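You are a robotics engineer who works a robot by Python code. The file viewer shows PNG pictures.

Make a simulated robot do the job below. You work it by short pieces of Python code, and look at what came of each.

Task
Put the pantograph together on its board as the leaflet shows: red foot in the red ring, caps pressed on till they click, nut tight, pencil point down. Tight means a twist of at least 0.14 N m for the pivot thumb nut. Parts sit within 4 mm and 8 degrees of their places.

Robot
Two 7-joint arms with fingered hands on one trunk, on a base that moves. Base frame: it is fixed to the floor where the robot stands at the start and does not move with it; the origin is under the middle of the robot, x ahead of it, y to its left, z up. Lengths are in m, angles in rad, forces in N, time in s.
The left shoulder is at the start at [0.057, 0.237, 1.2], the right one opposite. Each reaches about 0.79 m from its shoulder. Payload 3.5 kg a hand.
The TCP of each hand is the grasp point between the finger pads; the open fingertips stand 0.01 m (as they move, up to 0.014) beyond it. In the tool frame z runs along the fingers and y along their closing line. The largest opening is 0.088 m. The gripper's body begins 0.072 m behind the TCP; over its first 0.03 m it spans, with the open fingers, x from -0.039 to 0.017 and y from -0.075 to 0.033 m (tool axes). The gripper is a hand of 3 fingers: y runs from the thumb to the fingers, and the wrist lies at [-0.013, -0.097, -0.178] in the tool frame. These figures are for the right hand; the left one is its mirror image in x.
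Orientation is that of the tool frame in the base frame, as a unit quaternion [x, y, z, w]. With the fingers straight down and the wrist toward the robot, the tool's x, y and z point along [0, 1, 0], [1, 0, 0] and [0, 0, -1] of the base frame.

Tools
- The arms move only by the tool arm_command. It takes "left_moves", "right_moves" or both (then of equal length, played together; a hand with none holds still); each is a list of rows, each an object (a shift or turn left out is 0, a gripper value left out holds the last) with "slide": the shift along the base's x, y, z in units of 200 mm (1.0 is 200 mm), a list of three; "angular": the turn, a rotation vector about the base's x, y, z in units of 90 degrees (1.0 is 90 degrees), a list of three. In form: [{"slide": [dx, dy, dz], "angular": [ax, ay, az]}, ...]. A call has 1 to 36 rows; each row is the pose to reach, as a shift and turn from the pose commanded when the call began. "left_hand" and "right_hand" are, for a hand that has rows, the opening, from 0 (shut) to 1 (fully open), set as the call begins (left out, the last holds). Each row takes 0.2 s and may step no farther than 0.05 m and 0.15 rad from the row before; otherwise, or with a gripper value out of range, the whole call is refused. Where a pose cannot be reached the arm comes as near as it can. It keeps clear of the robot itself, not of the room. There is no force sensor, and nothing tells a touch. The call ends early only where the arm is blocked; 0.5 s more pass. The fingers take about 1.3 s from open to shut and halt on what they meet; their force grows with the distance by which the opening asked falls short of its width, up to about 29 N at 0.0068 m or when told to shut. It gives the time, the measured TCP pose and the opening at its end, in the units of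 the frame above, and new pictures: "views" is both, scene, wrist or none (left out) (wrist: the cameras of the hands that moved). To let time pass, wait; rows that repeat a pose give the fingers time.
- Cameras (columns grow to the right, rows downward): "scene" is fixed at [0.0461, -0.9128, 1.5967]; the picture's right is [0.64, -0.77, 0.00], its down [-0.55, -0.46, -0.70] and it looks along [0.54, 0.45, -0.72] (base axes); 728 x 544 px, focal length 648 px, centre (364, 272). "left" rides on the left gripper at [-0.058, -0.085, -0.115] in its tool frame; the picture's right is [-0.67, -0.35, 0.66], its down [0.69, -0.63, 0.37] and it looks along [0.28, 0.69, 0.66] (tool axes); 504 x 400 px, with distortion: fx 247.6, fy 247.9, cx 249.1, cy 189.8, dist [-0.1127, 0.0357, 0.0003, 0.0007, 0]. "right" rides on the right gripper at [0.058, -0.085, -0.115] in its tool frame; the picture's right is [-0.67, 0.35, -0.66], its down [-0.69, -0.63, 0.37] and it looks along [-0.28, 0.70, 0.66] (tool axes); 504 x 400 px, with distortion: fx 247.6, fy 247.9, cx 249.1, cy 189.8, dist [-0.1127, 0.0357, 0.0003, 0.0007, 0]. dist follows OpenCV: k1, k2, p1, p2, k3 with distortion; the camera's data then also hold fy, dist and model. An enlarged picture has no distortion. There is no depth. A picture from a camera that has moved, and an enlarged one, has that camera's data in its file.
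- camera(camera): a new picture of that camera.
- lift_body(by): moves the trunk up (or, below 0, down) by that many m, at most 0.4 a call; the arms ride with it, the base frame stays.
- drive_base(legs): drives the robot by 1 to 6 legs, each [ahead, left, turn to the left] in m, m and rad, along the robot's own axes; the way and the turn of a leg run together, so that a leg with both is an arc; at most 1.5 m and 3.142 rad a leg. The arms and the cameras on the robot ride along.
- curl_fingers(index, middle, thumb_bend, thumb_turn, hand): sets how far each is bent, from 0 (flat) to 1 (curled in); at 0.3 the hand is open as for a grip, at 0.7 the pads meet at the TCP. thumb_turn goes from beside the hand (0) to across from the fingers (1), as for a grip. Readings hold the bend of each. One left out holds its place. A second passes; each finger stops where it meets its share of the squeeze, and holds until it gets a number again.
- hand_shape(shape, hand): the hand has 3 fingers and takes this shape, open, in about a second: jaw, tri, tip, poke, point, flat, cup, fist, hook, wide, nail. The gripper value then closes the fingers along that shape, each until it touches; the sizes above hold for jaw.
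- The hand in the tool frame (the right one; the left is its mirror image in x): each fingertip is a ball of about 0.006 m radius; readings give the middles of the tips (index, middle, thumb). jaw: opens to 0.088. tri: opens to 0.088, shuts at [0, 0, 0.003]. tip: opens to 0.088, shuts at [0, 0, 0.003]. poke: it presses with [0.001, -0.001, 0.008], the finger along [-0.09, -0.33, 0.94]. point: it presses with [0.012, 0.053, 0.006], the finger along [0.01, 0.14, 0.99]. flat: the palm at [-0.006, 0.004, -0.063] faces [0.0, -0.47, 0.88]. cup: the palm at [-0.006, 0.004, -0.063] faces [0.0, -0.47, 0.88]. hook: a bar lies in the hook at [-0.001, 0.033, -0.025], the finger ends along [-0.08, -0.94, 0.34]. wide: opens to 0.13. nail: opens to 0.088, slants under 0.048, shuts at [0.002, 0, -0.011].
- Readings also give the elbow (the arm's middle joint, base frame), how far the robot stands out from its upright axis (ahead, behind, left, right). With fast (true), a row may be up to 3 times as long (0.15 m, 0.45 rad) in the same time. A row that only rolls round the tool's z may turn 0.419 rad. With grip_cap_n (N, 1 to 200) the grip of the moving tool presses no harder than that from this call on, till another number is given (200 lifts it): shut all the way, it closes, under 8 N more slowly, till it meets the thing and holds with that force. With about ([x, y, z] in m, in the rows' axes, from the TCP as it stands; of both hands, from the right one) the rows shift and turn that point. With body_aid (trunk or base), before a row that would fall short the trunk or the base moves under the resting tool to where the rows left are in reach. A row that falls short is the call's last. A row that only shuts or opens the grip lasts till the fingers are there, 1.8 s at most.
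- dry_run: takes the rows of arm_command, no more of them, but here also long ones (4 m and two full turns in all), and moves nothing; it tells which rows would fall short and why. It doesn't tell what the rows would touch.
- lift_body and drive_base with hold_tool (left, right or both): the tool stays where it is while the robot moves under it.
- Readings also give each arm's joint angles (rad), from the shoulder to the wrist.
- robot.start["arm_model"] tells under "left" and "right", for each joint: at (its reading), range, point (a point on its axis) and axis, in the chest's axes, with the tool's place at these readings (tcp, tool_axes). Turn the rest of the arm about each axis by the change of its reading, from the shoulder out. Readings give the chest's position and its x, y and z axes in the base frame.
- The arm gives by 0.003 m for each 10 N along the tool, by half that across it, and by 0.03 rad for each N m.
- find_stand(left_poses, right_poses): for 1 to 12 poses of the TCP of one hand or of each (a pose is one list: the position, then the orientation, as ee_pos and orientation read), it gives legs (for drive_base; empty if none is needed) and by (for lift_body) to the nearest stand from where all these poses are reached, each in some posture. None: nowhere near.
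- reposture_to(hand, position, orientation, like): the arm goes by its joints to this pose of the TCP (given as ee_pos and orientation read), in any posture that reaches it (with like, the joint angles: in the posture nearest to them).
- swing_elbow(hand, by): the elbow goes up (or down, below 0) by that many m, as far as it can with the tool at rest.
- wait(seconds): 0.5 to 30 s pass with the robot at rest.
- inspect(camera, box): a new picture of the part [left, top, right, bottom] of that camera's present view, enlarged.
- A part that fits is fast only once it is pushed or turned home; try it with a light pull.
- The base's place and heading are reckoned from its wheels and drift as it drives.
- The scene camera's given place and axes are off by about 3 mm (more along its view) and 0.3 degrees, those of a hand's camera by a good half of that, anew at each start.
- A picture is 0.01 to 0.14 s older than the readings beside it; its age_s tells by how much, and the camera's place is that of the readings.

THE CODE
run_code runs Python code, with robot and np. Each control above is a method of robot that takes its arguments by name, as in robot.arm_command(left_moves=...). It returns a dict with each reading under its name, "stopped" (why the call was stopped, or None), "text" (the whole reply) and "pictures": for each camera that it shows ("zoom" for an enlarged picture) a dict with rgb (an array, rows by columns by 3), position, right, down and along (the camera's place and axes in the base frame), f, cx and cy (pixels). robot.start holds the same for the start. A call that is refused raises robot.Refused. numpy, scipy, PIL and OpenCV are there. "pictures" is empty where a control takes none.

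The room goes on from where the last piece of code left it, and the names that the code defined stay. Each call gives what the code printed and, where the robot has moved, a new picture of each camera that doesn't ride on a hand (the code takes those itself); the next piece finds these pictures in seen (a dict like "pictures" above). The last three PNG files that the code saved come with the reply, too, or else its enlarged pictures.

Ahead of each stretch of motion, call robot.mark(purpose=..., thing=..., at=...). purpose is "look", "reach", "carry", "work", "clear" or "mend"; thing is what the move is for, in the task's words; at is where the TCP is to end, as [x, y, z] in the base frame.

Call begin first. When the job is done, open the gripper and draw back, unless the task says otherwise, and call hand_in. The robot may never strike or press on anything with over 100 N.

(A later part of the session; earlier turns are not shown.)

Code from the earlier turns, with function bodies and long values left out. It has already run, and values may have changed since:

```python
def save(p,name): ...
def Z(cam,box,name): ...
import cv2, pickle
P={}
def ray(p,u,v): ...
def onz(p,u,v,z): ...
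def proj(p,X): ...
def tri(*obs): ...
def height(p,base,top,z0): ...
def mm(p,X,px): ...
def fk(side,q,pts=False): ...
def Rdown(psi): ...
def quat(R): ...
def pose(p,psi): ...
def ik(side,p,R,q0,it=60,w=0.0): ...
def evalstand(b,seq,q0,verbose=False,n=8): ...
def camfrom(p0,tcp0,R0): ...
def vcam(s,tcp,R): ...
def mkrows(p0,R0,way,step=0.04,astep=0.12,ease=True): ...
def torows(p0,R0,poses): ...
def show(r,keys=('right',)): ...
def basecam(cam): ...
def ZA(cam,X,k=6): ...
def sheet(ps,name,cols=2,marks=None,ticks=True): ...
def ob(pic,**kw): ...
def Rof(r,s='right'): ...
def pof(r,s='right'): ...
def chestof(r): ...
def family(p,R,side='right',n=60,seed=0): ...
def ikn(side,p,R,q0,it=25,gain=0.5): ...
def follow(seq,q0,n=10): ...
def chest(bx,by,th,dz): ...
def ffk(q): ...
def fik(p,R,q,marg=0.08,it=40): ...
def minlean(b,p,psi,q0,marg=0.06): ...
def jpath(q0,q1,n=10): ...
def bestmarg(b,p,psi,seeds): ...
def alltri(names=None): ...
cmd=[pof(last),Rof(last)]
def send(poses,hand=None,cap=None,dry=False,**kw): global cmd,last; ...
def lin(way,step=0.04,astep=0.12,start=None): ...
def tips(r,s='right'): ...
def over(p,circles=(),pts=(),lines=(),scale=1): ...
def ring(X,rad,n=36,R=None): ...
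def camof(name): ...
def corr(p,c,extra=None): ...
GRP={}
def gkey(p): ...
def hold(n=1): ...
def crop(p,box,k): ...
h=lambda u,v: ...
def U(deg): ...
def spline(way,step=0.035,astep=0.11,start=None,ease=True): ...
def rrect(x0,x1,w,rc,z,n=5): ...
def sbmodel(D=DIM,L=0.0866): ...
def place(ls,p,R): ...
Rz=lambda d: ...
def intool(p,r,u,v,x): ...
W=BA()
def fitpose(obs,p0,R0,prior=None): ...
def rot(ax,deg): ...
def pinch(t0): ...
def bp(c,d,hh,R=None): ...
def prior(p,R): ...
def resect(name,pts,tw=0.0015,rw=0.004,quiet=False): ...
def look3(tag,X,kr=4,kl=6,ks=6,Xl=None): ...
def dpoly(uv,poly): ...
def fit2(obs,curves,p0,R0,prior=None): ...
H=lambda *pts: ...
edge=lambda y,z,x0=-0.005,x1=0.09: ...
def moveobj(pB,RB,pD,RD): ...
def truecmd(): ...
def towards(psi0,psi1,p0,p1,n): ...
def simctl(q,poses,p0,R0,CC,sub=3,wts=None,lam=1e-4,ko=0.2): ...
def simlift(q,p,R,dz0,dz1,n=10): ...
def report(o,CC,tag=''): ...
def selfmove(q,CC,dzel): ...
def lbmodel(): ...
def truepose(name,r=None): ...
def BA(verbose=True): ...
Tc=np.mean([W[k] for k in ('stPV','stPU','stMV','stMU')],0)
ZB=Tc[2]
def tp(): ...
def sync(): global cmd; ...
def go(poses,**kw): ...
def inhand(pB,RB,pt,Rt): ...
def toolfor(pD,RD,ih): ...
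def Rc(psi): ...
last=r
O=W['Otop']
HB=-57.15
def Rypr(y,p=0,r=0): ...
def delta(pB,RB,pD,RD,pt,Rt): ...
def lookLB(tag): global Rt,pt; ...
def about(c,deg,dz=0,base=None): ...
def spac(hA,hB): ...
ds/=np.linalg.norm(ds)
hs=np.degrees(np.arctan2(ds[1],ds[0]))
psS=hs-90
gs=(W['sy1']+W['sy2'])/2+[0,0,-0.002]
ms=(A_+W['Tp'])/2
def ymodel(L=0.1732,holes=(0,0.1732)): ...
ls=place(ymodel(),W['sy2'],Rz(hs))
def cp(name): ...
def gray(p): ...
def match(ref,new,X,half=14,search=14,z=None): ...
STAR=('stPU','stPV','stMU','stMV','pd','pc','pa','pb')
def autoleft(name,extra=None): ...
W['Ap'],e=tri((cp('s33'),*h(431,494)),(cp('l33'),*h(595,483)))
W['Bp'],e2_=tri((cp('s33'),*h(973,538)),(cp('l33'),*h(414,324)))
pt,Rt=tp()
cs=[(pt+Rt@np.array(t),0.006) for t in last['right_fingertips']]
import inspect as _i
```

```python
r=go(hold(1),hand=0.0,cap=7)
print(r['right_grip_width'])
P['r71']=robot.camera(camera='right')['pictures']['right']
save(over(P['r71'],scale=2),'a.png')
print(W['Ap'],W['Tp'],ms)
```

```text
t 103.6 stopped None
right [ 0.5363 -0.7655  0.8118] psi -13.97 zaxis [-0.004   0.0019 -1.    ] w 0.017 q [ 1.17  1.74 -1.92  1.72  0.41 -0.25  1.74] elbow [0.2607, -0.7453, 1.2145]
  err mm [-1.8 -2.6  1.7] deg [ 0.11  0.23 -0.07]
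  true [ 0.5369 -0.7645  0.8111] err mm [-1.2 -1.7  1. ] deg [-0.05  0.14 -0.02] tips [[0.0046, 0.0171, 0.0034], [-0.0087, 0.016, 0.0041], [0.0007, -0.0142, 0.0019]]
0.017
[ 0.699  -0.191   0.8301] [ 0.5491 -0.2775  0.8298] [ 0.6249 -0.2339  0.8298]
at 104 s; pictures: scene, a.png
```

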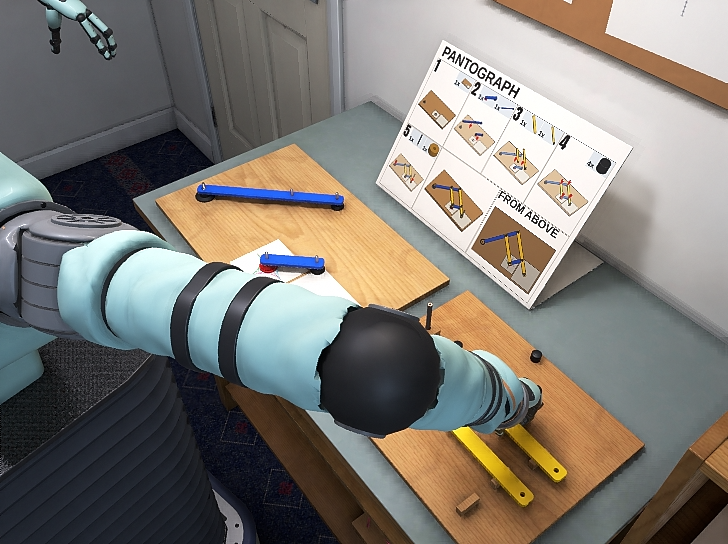

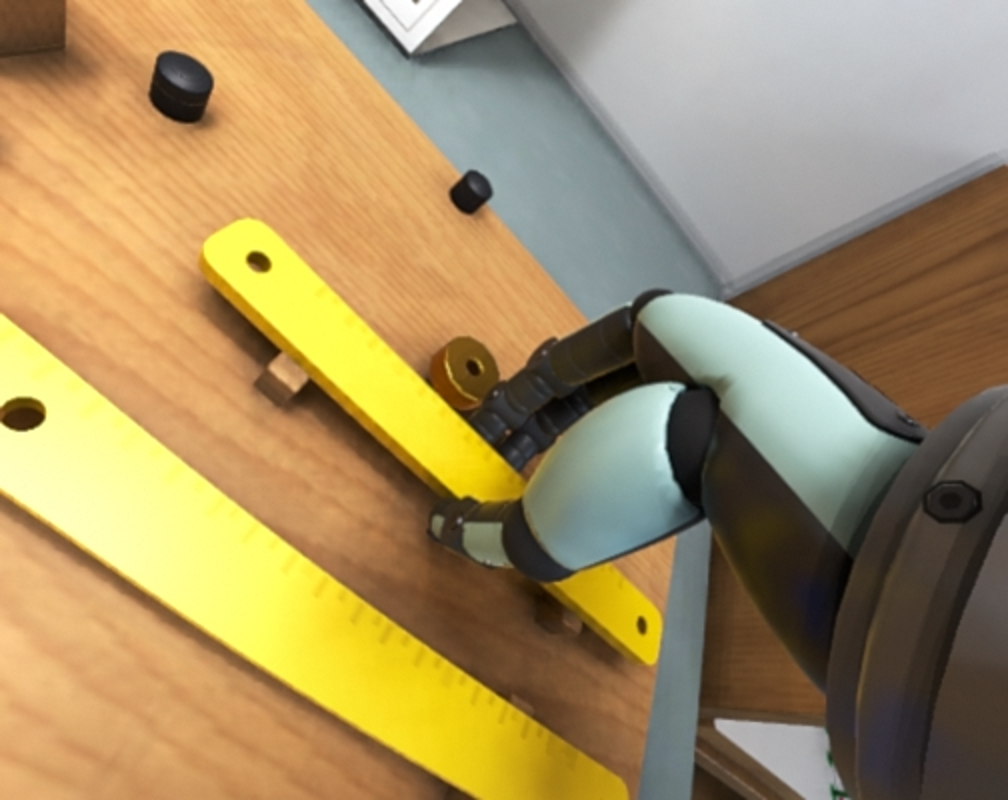

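```python
ms=(W['Ap']+W['Tp'])/2; d_=W['Ap']-W['Tp']; psY=np.degrees(np.arctan2(d_[1],d_[0]))+90; print(ms,psY)
wayF=[(cmd[0]+[0,0,.05],Rdown(psS),0.02),((0.55,-0.72,0.91),Rdown(0)),((0.58,-0.5,0.92),Rdown(55)),(ms+[0,-.02,.05],Rdown(psY-8)),(ms+[0,0,.015],Rdown(psY),0.02)]
ps=spline(wayF); print(len(ps)); send(ps,dry=True)
robot.mark(purpose='carry',thing='short yellow bar',at=[float(ms[0]),float(ms[1]),0.82])
r=go(lin([(cmd[0]+[0,0,0.02],cmd[1],0.01),(cmd[0]+[0,0,0.05],cmd[1],0.016)]))
P['r72']=robot.camera(camera='right')['pictures']['right']
save(over(P['r72'],scale=2),'a.png')
```

```text
[ 0.6241 -0.2342  0.8299] 119.96442755782529
25
25 every row is in reach
right fingertips at the last pose, as now bent (base frame): [[0.611, -0.224, 0.841], [0.623, -0.217, 0.841], [0.631, -0.248, 0.842]]
t 104.9 stopped None
right [ 0.5351 -0.7627  0.8606] psi -13.97 zaxis [-0.004   0.0019 -1.    ] w 0.0177 q [ 1.48  1.85 -2.12  1.81  0.89 -0.29  1.27] elbow [0.2344, -0.7434, 1.2449]
  err mm [-3.   0.2  0.5] deg [ 0.11  0.23 -0.07]
  true [ 0.5365 -0.7632  0.8608] err mm [-1.6 -0.3  0.7] deg [ 0.01  0.16 -0.07] tips [[0.0043, 0.0163, 0.0032], [-0.0088, 0.015, 0.0026], [0.0007, -0.0142, 0.0019]]
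at 105 s; pictures: scene, a.png
```

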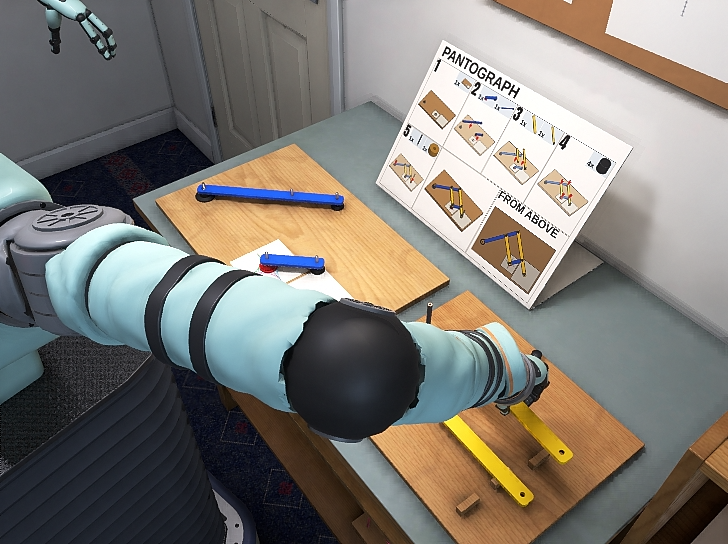

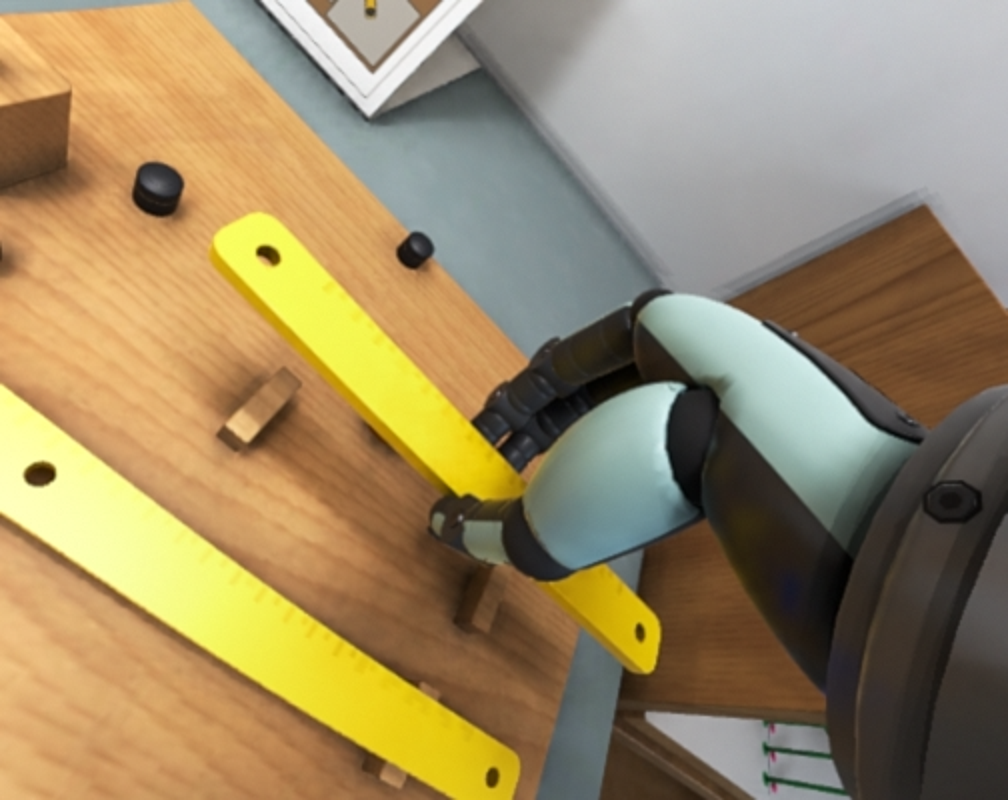

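```python
wayF=[((0.55,-0.72,0.91),Rdown(0)),((0.58,-0.5,0.92),Rdown(55)),(ms+[0,-.02,.05],Rdown(psY-8)),(ms+[0,0,.016],Rdown(psY-3),0.02)]
ps=spline(wayF,astep=0.10); t=send(ps,dry=True)
if 'every row' in t:
    r=go(ps)
    P['r73']=robot.camera(camera='right')['pictures']['right']
    P['l73']=ZA('left',ms+[0,0,0],4); P['s73']=ZA('scene',ms,4)
    save(over(P['r73'],scale=2),'a.png');save(over(P['l73'],scale=2),'b.png');save(over(P['s73'],scale=2),'c.png')
```

```text
24 every row is in reach
right fingertips at the last pose, as now bent (base frame): [[0.612, -0.223, 0.843], [0.624, -0.218, 0.843], [0.63, -0.249, 0.843]]
t 110.7 stopped None
right [ 0.6218 -0.2371  0.8467] psi 116.82 zaxis [-0.0015 -0.0024 -1.    ] w 0.0176 q [ 1.44  0.58 -1.5   1.2   2.54 -1.23 -1.07] elbow [0.4872, -0.5163, 1.121]
  err mm [-2.3 -2.9  0.8] deg [-0.14  0.08 -0.14]
  true [ 0.6249 -0.2381  0.8464] err mm [ 0.8 -3.9  0.5] deg [-0.04  0.16 -0.16] tips [[0.005, 0.0146, 0.003], [-0.0088, 0.015, 0.0026], [0.0007, -0.0142, 0.0019]]
at 111 s; pictures: scene, a.png, b.png, c.png
```

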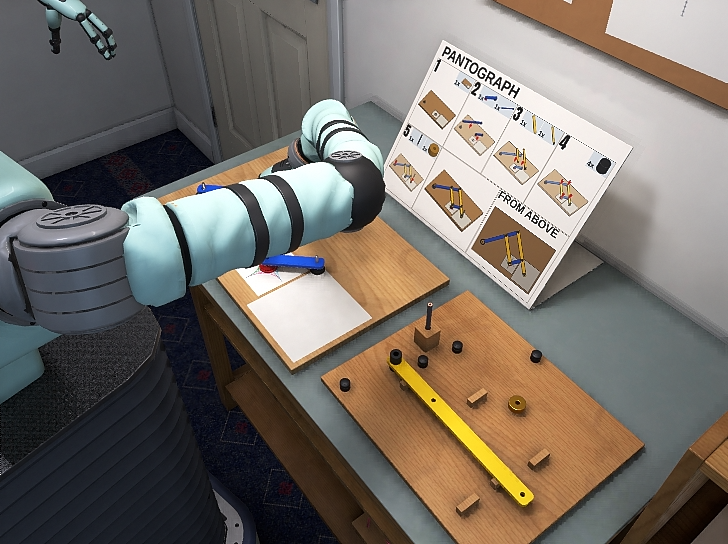

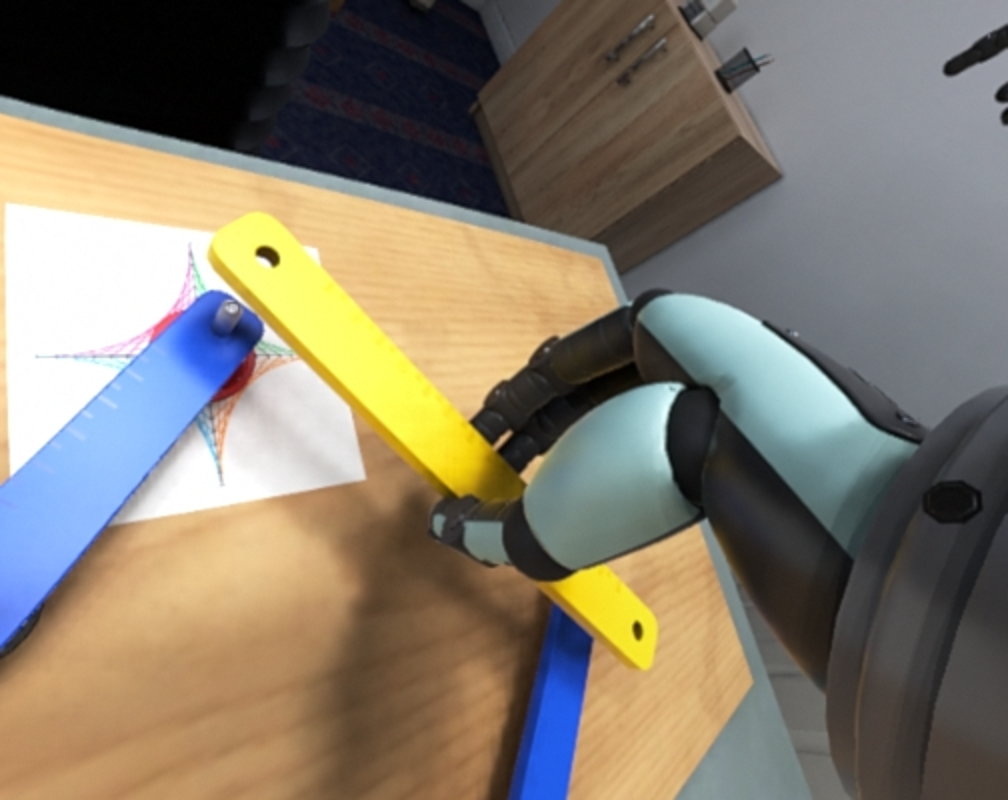

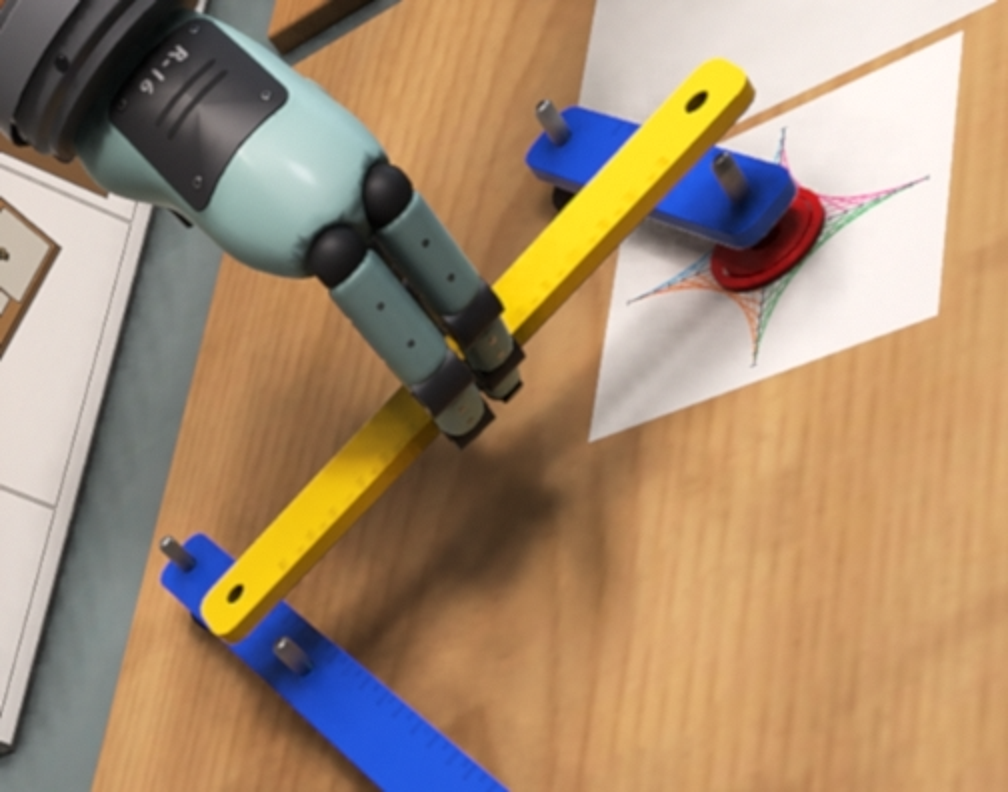

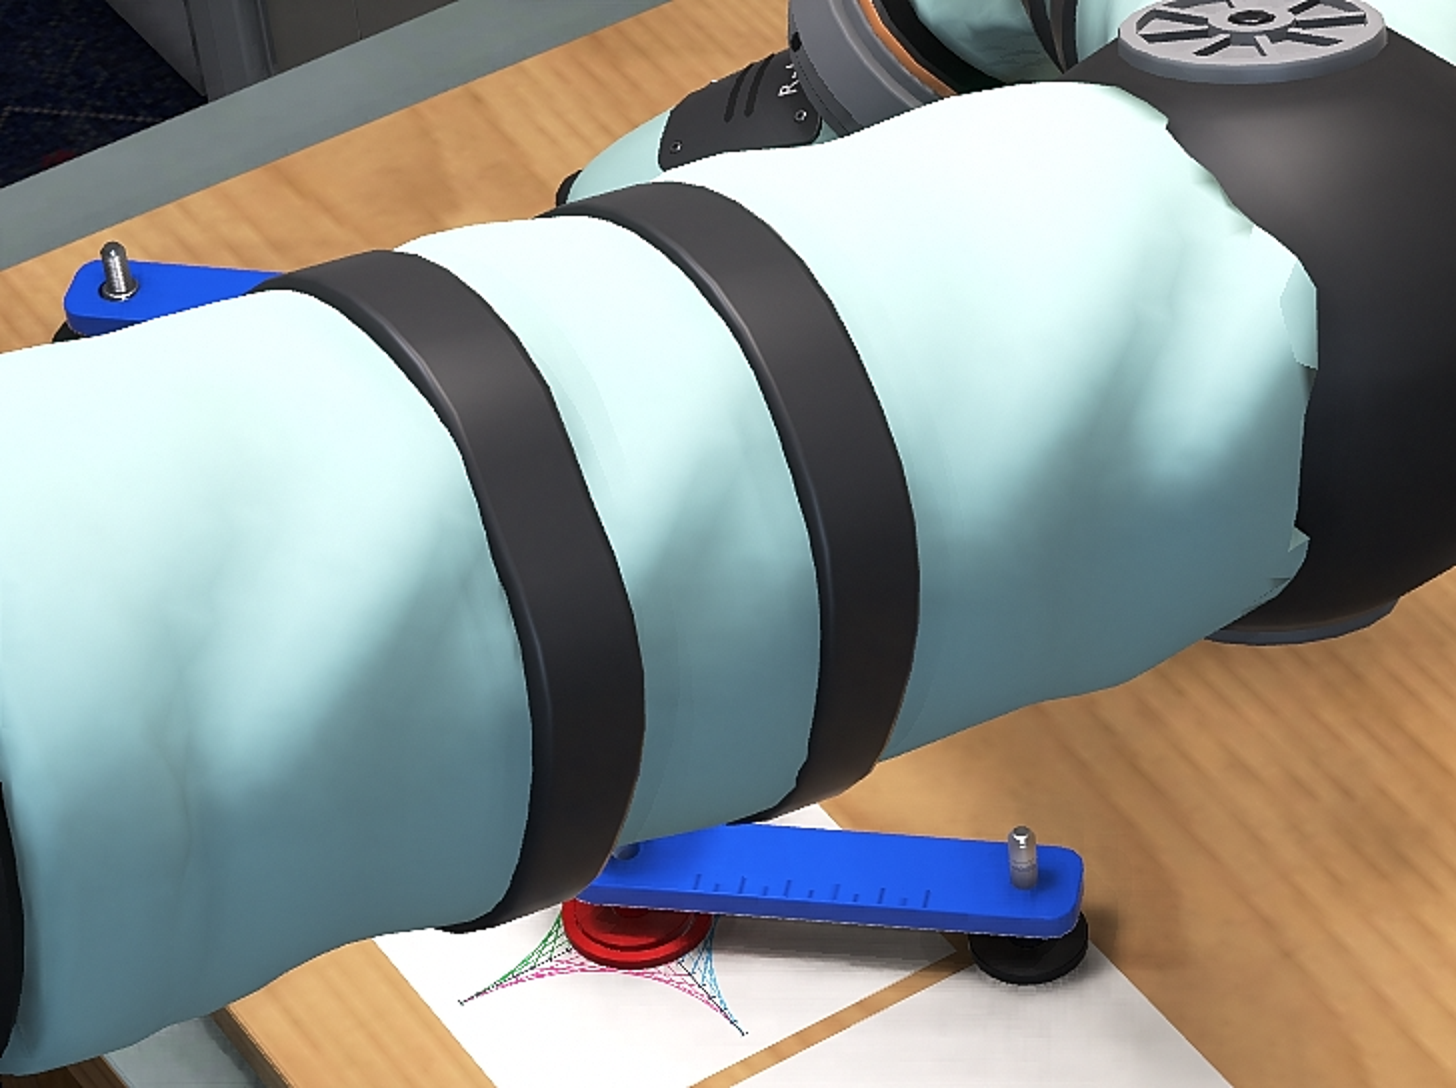

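```python
autoleft('l73')
P['r73T']=ZA('right',W['Tp']+[0,0,0.008],4); P['r73A']=ZA('right',W['Ap']+[0,0,0.015],6)
P['l73T']=ZA('left',W['Tp']+[0,0,0.008],8); P['l73A']=ZA('left',W['Ap']+[0,0,0.012],8)
pts=[W['Tp'],W['Ap'],W['Cp'],W['Bp']]+[W[k] for k in STAR]
def pair(names,fn,pts=(),lines=(),scale=1.4):
    ims=[]
    for n in names:
        ims.append(over(cp(n),pts=pts,lines=lines,scale=1))
    sheet(ims,fn)
save(over(cp('r73T'),pts=pts,scale=2),'a.png');save(over(cp('r73A'),pts=pts,scale=2),'b.png')
sheet([over(cp('l73T'),pts=pts,scale=1),over(cp('l73A'),pts=pts,scale=1)],'c.png')
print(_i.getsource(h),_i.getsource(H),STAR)
```

```text
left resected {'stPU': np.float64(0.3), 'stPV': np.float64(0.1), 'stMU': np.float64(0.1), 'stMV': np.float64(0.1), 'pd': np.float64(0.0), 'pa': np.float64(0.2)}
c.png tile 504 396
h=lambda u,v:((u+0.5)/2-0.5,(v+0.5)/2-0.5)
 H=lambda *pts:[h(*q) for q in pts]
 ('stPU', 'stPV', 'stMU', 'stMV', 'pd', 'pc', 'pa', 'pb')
at 111 s; pictures: a.png, b.png, c.png
```

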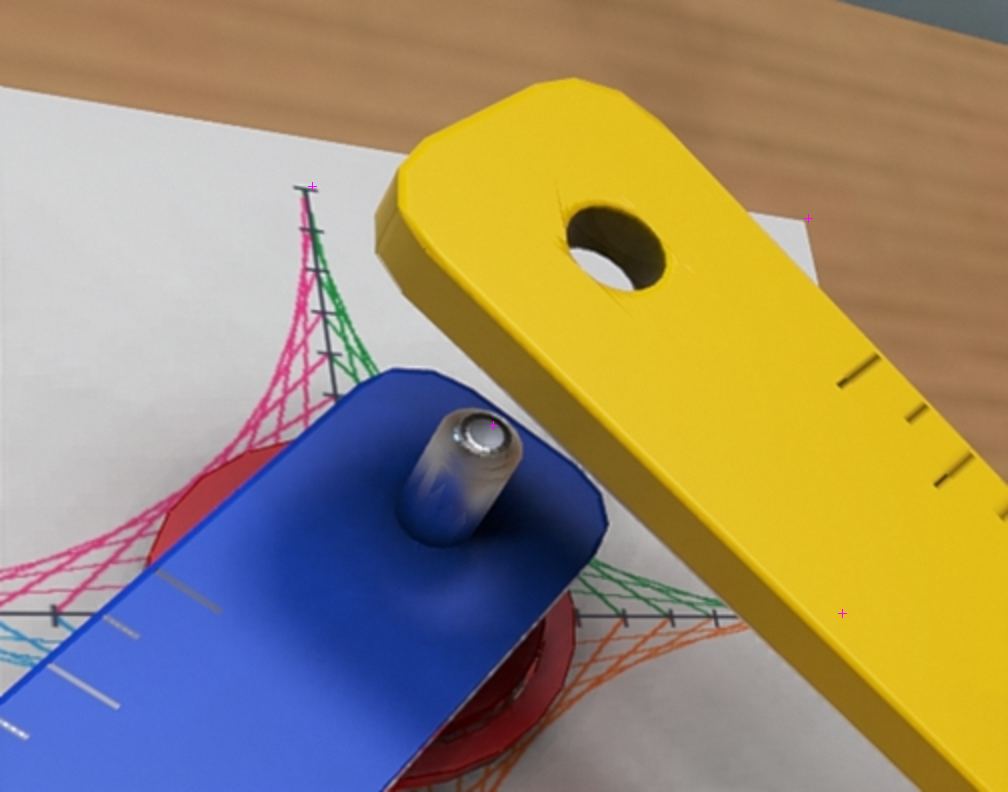

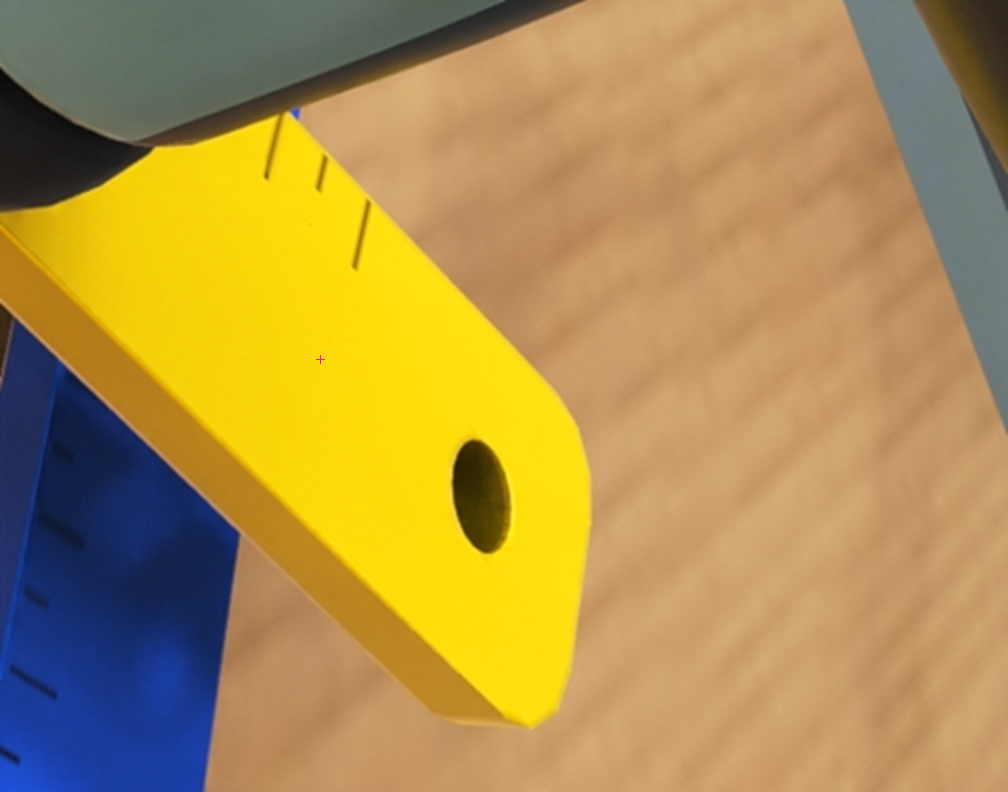

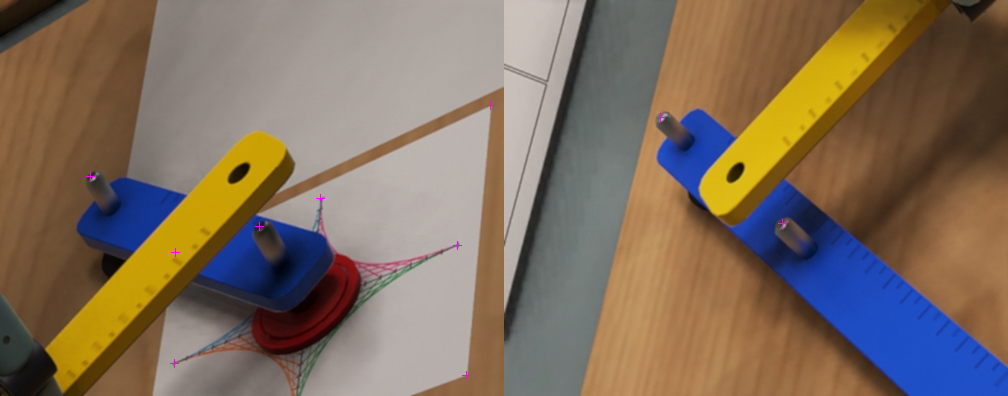

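```python
from scipy import ndimage as ndi
def holec(name,near=None,thr=None,verbose=True):
    im=P[name]['rgb'].astype(float); im=cv2.resize(im,None,fx=3,fy=3,interpolation=cv2.INTER_CUBIC)
    y=np.minimum(im[...,0],im[...,1]*1.15)-im[...,2]
    top=np.percentile(y,97); m=y>(thr or 0.62)*top
    f=ndi.binary_fill_holes(m)&~m; lab,n=ndi.label(f); best=[]
    for i in range(1,n+1):
        a=(lab==i)
        if a.sum()<300: continue
        cs,_=cv2.findContours(a.astype(np.uint8),cv2.RETR_EXTERNAL,cv2.CHAIN_APPROX_NONE); e=cv2.fitEllipse(max(cs,key=len))
        c=(np.array(e[0])+0.5)/3-0.5; best.append((c,np.array(e[1])/3,a.sum()/(np.pi*e[1][0]*e[1][1]/4)))
    if near is not None:
        uv=proj(cp(name),near); best.sort(key=lambda b:np.linalg.norm(b[0]-uv))
    else: best.sort(key=lambda b:-b[1].prod())
    if verbose: print(name,[(b[0].round(1).tolist(),b[1].round(1).tolist(),round(b[2],2)) for b in best[:3]])
    return best[0][0]
hT_r=holec('r73T');hA_r=holec('r73A');hT_l=holec('l73T');hA_l=holec('l73A')
print([ (k,(2*proj(cp('r73T'),W[k])+.5).round()) for k in STAR])
XT=tri((cp('r73T'),*hT_r),(cp('l73T'),*hT_l));XA=tri((cp('r73A'),*hA_r),(cp('l73A'),*hA_l))
print(XT,XA,np.linalg.norm(XT[0]-XA[0]))
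save(over(cp('l73T'),pts=[W['Tp'],W['Cp']],scale=2),'a.png');save(over(cp('l73A'),pts=[W['Ap'],W['Bp']],scale=2),'b.png')
```

```text
r73T [([307.1, 123.9], [37.4, 53.7], np.float64(1.01)), ([427.2, 186.4], [2.5, 31.9], np.float64(0.93)), ([472.7, 237.6], [2.0, 27.6], np.float64(0.81))]
r73A [([239.6, 247.5], [27.9, 57.0], np.float64(1.02)), ([180.2, 117.4], [1.1, 40.1], np.float64(1.1))]
l73T [([238.6, 172.7], [12.8, 27.4], np.float64(1.03))]
l73A [([231.3, 172.2], [12.3, 23.4], np.float64(1.03))]
[('stPU', array([ 445., 1093.])), ('stPV', array([843., 614.])), ('stMU', array([312., 186.])), ('stMV', array([-326.,  607.])), ('pd', array([809., 218.])), ('pc', array([-472.,    4.])), ('pa', array([ 997., 1062.])), ('pb', array([-432., 1340.]))]
(array([ 0.5464, -0.2741,  0.8508]), [0.0003, 0.0003]) (array([ 0.7033, -0.2011,  0.8464]), [0.0001, 0.0001]) 0.1730814918079848
at 111 s; pictures: a.png, b.png
```

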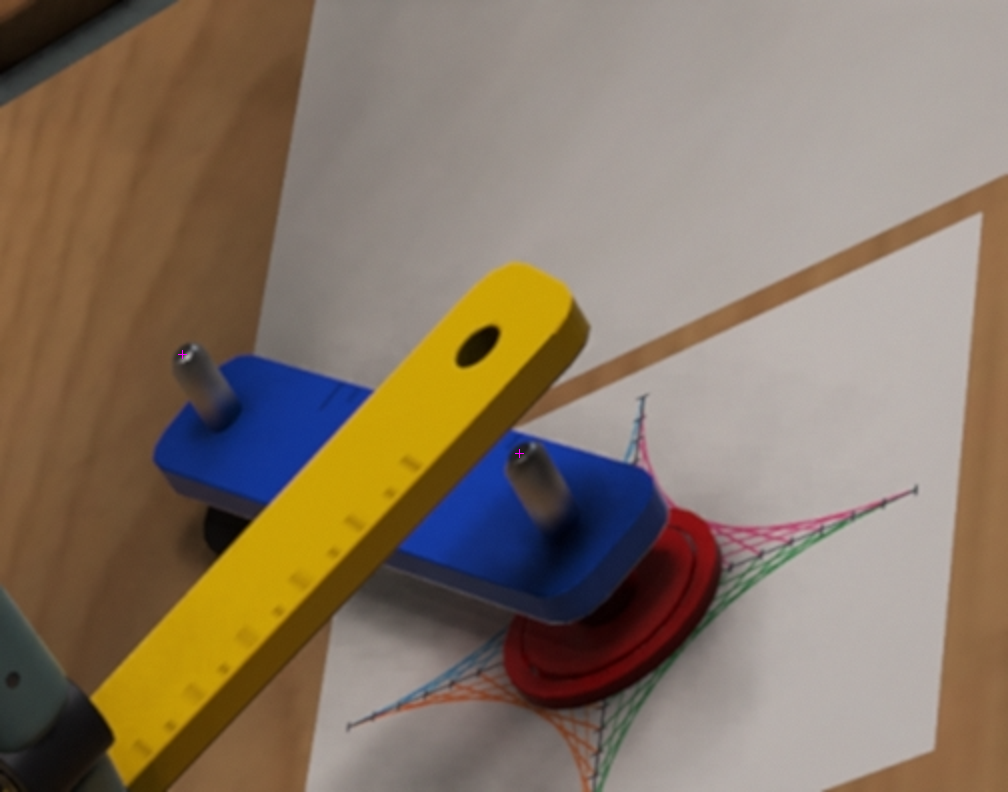

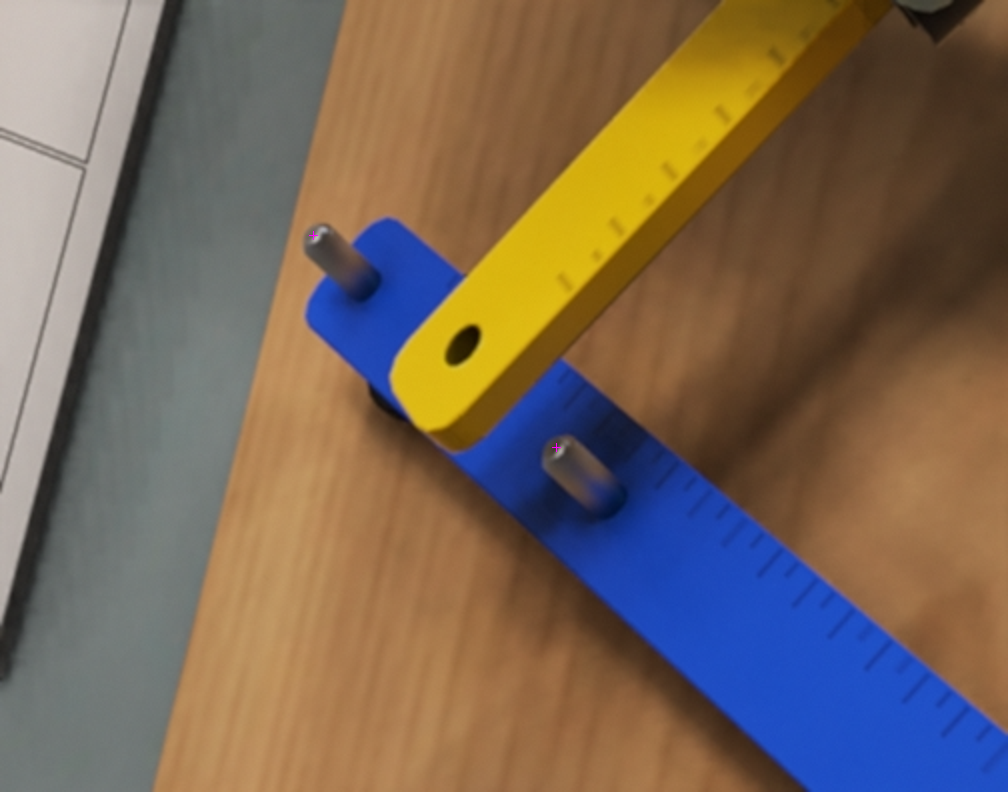

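```python
print(tri((cp('r73T'),*h(485,434)),(cp('l73T'),*h(522,453))),W['Tp'],onz(cp('l73A'),*h(556,447),0.83))
def frame2(X0,X1,roll=0):
    d=X1-X0; return Rypr(np.degrees(np.arctan2(d[1],d[0])),-np.degrees(np.arctan2(d[2],np.hypot(*d[:2]))),roll)
ym=ymodel()
pB,RB=fit2([('r73T',(0,0,0),hT_r),('l73T',(0,0,0),hT_l),('r73A',(0.1732,0,0),hA_r),('l73A',(0.1732,0,0),hA_l)],
  [('r73T',ym[1],H((500,330),(700,525),(900,718),(490,104),(730,192),(860,333),(980,462))),
   ('r73T',ym[0],H((470,360),(700,585),(880,762))),
   ('r73A',ym[1],H((100,317),(300,510),(450,657),(400,227),(500,333))),
   ('r73A',ym[0],H((100,397),(300,585),(400,681)))],XT[0],frame2(XT[0],XA[0]))
L=place(ym,pB,RB)
save(over(cp('r73T'),lines=L,scale=2),'a.png');save(over(cp('r73A'),lines=L,scale=2),'b.png')
pt,Rt=tp(); ih=inhand(pB,RB,pt,Rt)
```

```text
(array([ 0.5492, -0.278 ,  0.8292]), [0.0002, 0.0002]) [ 0.5491 -0.2775  0.8298] [ 0.6992 -0.1913  0.83  ]
res [-1.5 -0.2 -1.2  1.2  1.5 -1.   0.7  1.5  1.4  1.9  1.7 -0.3  2.4  0.4 -1.  -2.2 -0.2  1.7 -1.2 -1.4 -0.8 -0.8 -1.5  0.1 -0.9 -0.7]
pose [ 0.5466 -0.2742  0.8507] yaw,pitch,roll [25.15  1.48  0.34]
in hand: origin [ 0.0862  0.0031 -0.004 ] x axis [-0.9993 -0.0289  0.023 ] z axis [-0.0229 -0.006  -0.9997]
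at 111 s; pictures: a.png, b.png
```

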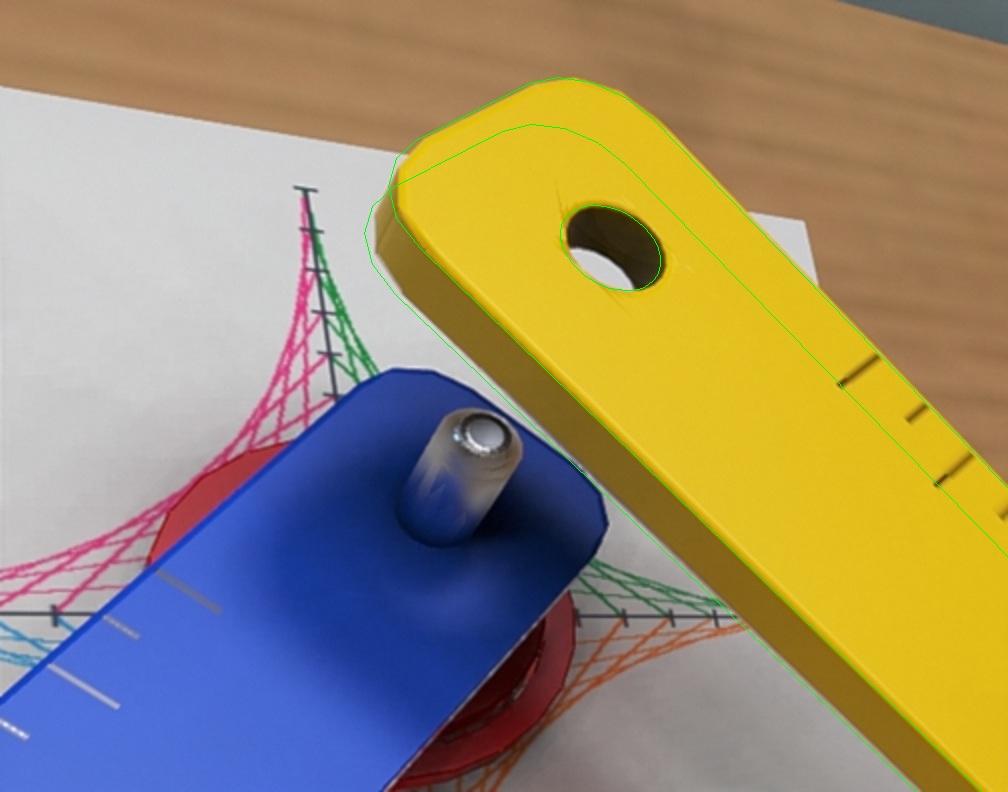

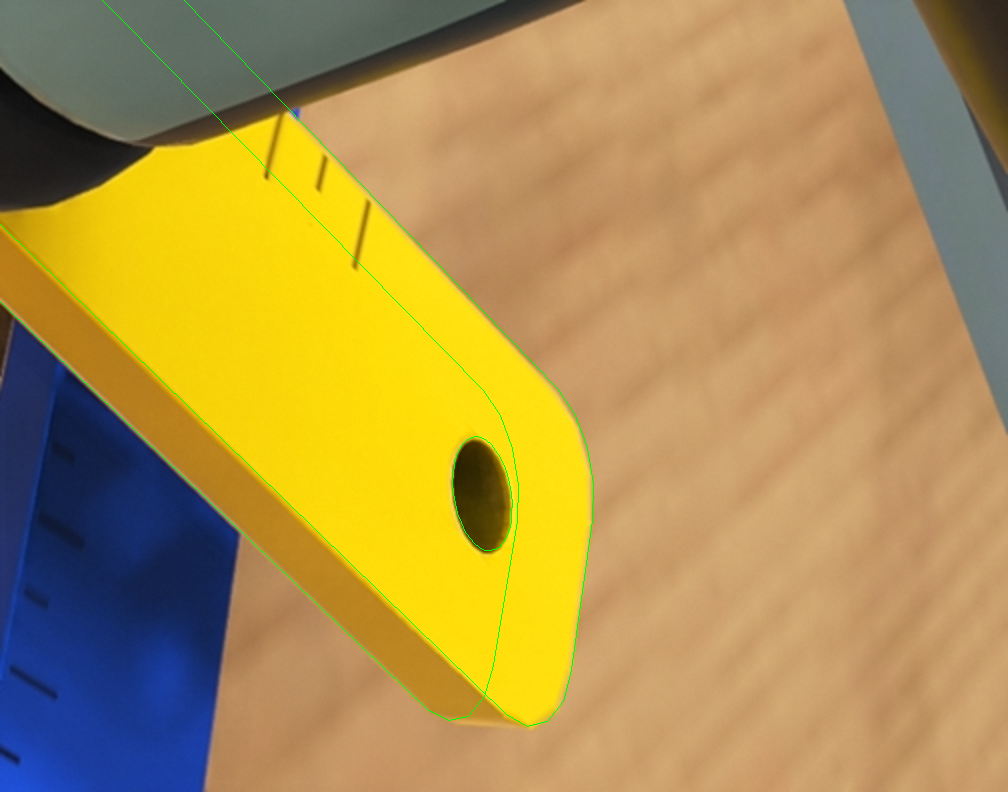

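```python
W['Tp']=np.array([0.5492,-0.2779,0.8296]); W['Ap']=np.array([0.6991,-0.1912,0.8299])
def goal2(P0,P1,L,z):
    m=(P0+P1)/2; d=(P1-P0)[:2]; d/=np.linalg.norm(d); return np.r_[m[:2]-d*L/2,z],Rypr(np.degrees(np.arctan2(d[1],d[0])))
pD,RD=goal2(W['Tp'],W['Ap'],0.1732,0.8395)
pn,Rn=delta(pB,RB,pD,RD,pt,Rt); pn=pn+(pt-cmd[0])*0.33
print(pn-cmd[0])
r=go(lin([(pn,Rn)],astep=0.035))
def meas2(tag,X0,X1,kr=(4,6),kl=8):
    P['l'+tag+'0']=ZA('left',X0,kl); P['l'+tag+'1']=ZA('left',X1,kl); P['l'+tag]=ZA('left',Tc,6); autoleft('l'+tag)
    P['r'+tag+'0']=ZA('right',X0,kr[0]); P['r'+tag+'1']=ZA('right',X1,kr[1]); out=[]
    for i,X in enumerate((X0,X1)):
        try:
            a=holec('r%s%d'%(tag,i),verbose=False); b=holec('l%s%d'%(tag,i),verbose=False)
            t=tri((cp('r%s%d'%(tag,i)),*a),(cp('l%s%d'%(tag,i)),*b)); out.append(t[0]); print(i,t,'off mm',((t[0]-X)*1000).round(1))
        except Exception as e: print(i,'fail',e); out.append(None)
    pts=[W[k] for k in ('Tp','Ap','Bp','Cp')]
    sheet([over(cp(n),pts=pts,scale=1) for n in ('r'+tag+'0','r'+tag+'1','l'+tag+'0','l'+tag+'1')],'a.png')
    return out
up=np.array([0,0,0.0095])
X=meas2('74',W['Tp']+up,W['Ap']+up)
```

```text
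[-0.0004  0.0016 -0.0088]
t 111.7 stopped None
right [ 0.6224 -0.2338  0.8375] psi 121.79 zaxis [ 0.0277  0.0121 -0.9995] w 0.0176 q [ 1.42  0.55 -1.48  1.16  2.54 -1.27 -1.15] elbow [0.4883, -0.5096, 1.1123]
  err mm [-1.2 -1.2  0.4] deg [ 0.25 -0.14 -0.07]
  true [ 0.6251 -0.2325  0.838 ] err mm [1.4 0.2 0.9] deg [ 0.22 -0.15  0.07] tips [[0.005, 0.0146, 0.003], [-0.0088, 0.015, 0.0026], [0.0007, -0.0142, 0.0019]]
left resected {'stPV': np.float64(0.3), 'stMU': np.float64(0.1), 'stMV': np.float64(0.2), 'pd': np.float64(0.3), 'pc': np.float64(0.3), 'pa': np.float64(0.2)}
0 (array([ 0.5498, -0.2756,  0.8398]), [0.0006, 0.0006]) off mm [0.6 2.3 0.7]
1 (array([ 0.6991, -0.1893,  0.841 ]), [0.0003, 0.0003]) off mm [-0.   1.9  1.6]
a.png tile 504 396
at 112 s; pictures: scene, a.png
```

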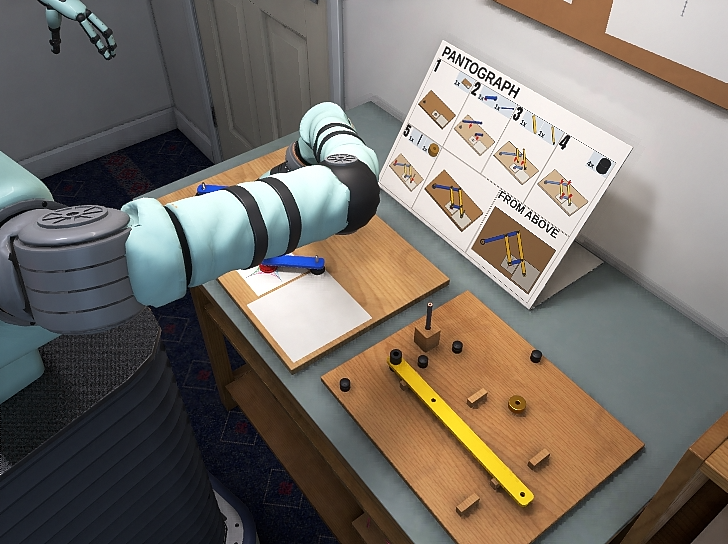

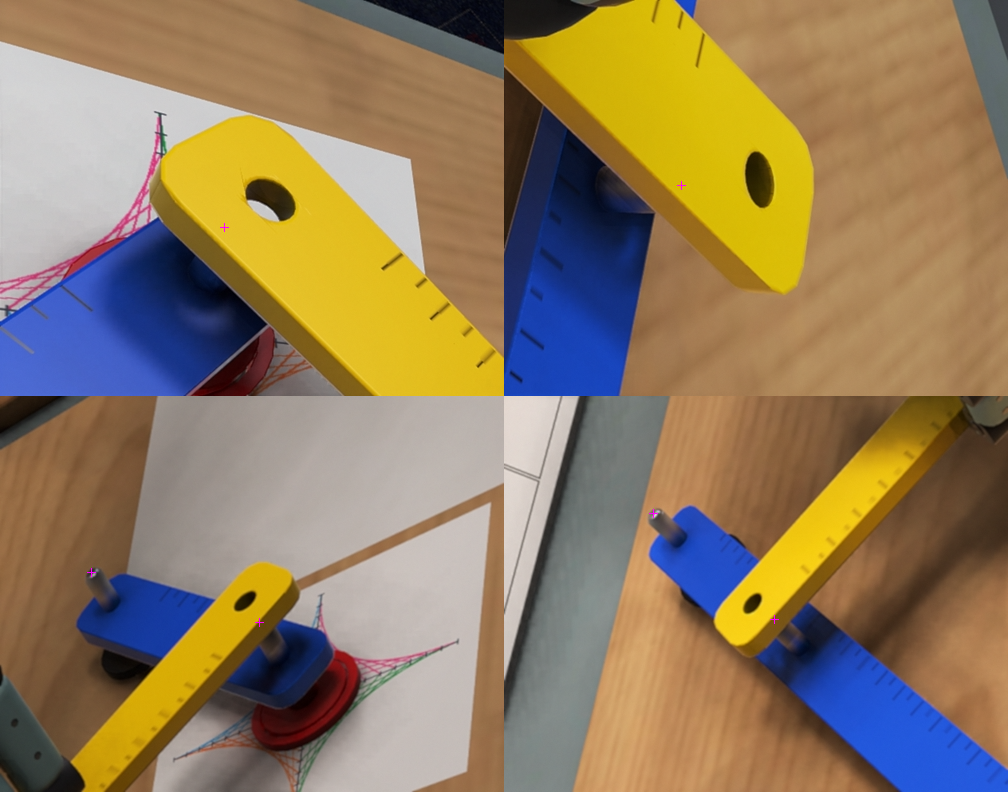

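```python
P['r74']=ZA('right',Tc+[0.01,-0.02,0],2.2)
pts=[W[k] for k in STAR]
save(over(cp('r74'),pts=pts,scale=2),'a.png')
print([ (k,(2*proj(cp('r74'),W[k])+.5).round()) for k in STAR])
```

```text
[('stPU', array([501., 587.])), ('stPV', array([759., 342.])), ('stMU', array([485.,  72.])), ('stMV', array([ 89., 260.])), ('pd', array([762., 123.])), ('pc', array([ 54., -80.])), ('pa', array([822., 606.])), ('pb', array([-35., 674.]))]
at 112 s; pictures: a.png
```

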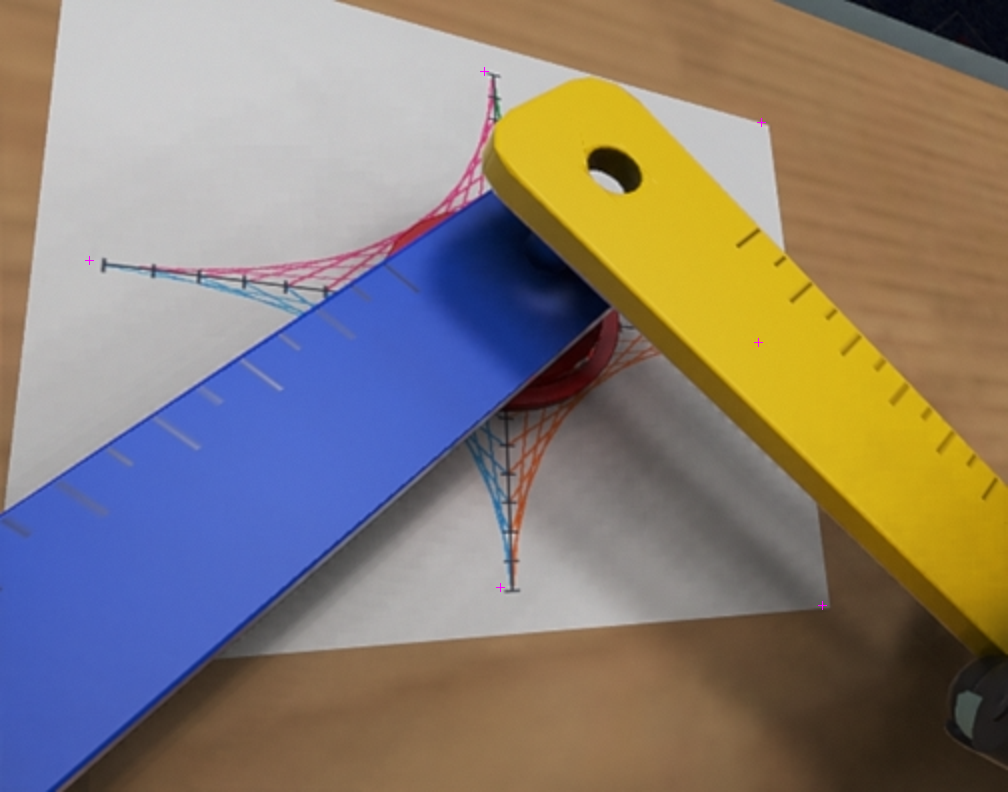

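```python
resect('r74',{'stPU':h(512,590),'stMU':h(493,75),'stMV':h(104,265),'pd':h(768,126),'pa':h(829,606)})
def retri(tag,X0,X1):
    out=[]
    for i,X in enumerate((X0,X1)):
        a=holec('r%s%d'%(tag,i),verbose=False); b=holec('l%s%d'%(tag,i),verbose=False)
        t=tri((cp('r%s%d'%(tag,i)),*a),(cp('l%s%d'%(tag,i)),*b)); out.append(t[0]); print(i,t,'off mm',((t[0]-X)*1000).round(1))
    print('spacing',np.linalg.norm(out[0]-out[1])); return out
X=retri('74',W['Tp']+up,W['Ap']+up)
print(truepose('r74'),cmd[0],pof(last))
```

```text
resect [-0.2 -0.5  0.3  0.5 -0.2 -0.1  0.  -0.1  0.2  0.3] [-0.9 -0.4 -0.7] [-0.05 -0.05  0.05]
0 (array([ 0.5495, -0.2764,  0.8395]), [0.0001, 0.0001]) off mm [0.3 1.5 0.4]
1 (array([ 0.6992, -0.1898,  0.8404]), [0.0, 0.0]) off mm [0.1 1.4 1. ]
spacing 0.17292855756795567
(array([ 0.6245, -0.2336,  0.8379]), array([[-0.8488, -0.528 ,  0.0276],
       [-0.528 ,  0.8492,  0.0105],
       [-0.0289, -0.0057, -0.9996]])) [ 0.6236 -0.2326  0.8371] [ 0.6224 -0.2338  0.8375]
at 112 s; pictures: none, as the robot has not moved
```

```python
c0=cmd[0].copy()
r=go([(c0+[-0.0002,-0.0013,-0.002],cmd[1]),(c0+[-0.0002,-0.0013,-0.005],cmd[1]),(c0+[-0.0002,-0.0013,-0.0085],cmd[1])])
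def shots(tag,X0,X1,kr=(4,6),kl=8):
    P['l'+tag+'0']=ZA('left',X0,kl); P['l'+tag+'1']=ZA('left',X1,kl); P['l'+tag]=ZA('left',Tc,6); autoleft('l'+tag)
    P['r'+tag+'0']=ZA('right',X0,kr[0]); P['r'+tag+'1']=ZA('right',X1,kr[1])
    sheet([P[n] for n in ('r'+tag+'0','r'+tag+'1','l'+tag+'0','l'+tag+'1')],'a.png')
shots('75',W['Tp'],W['Ap']); X=retri('75',W['Tp'],W['Ap'])
```

```text
t 112.6 stopped None
right [ 0.6237 -0.2353  0.83  ] psi 121.79 zaxis [ 0.0277  0.0121 -0.9995] w 0.0178 q [ 1.41  0.54 -1.48  1.15  2.53 -1.27 -1.17] elbow [0.4855, -0.5091, 1.1045]
  err mm [ 0.3 -1.4  1.4] deg [ 0.25 -0.14 -0.07]
  true [ 0.6255 -0.2356  0.8301] err mm [ 2.  -1.7  1.5] deg [ 0.13 -0.18 -0.02] tips [[0.005, 0.0146, 0.003], [-0.0088, 0.015, 0.0026], [-0.0014, -0.0155, 0.0028]]
left resected {'stPV': np.float64(0.2), 'stMU': np.float64(0.2), 'pd': np.float64(0.1), 'pc': np.float64(0.1)}
a.png tile 504 396
0 (array([ 0.5503, -0.2782,  0.8308]), [0.0004, 0.0004]) off mm [ 1.1 -0.3  1.2]
1 (array([ 0.6999, -0.1913,  0.8328]), [0.0005, 0.0005]) off mm [ 0.8 -0.1  2.9]
spacing 0.17303440365393244
at 113 s; pictures: scene, a.png
```

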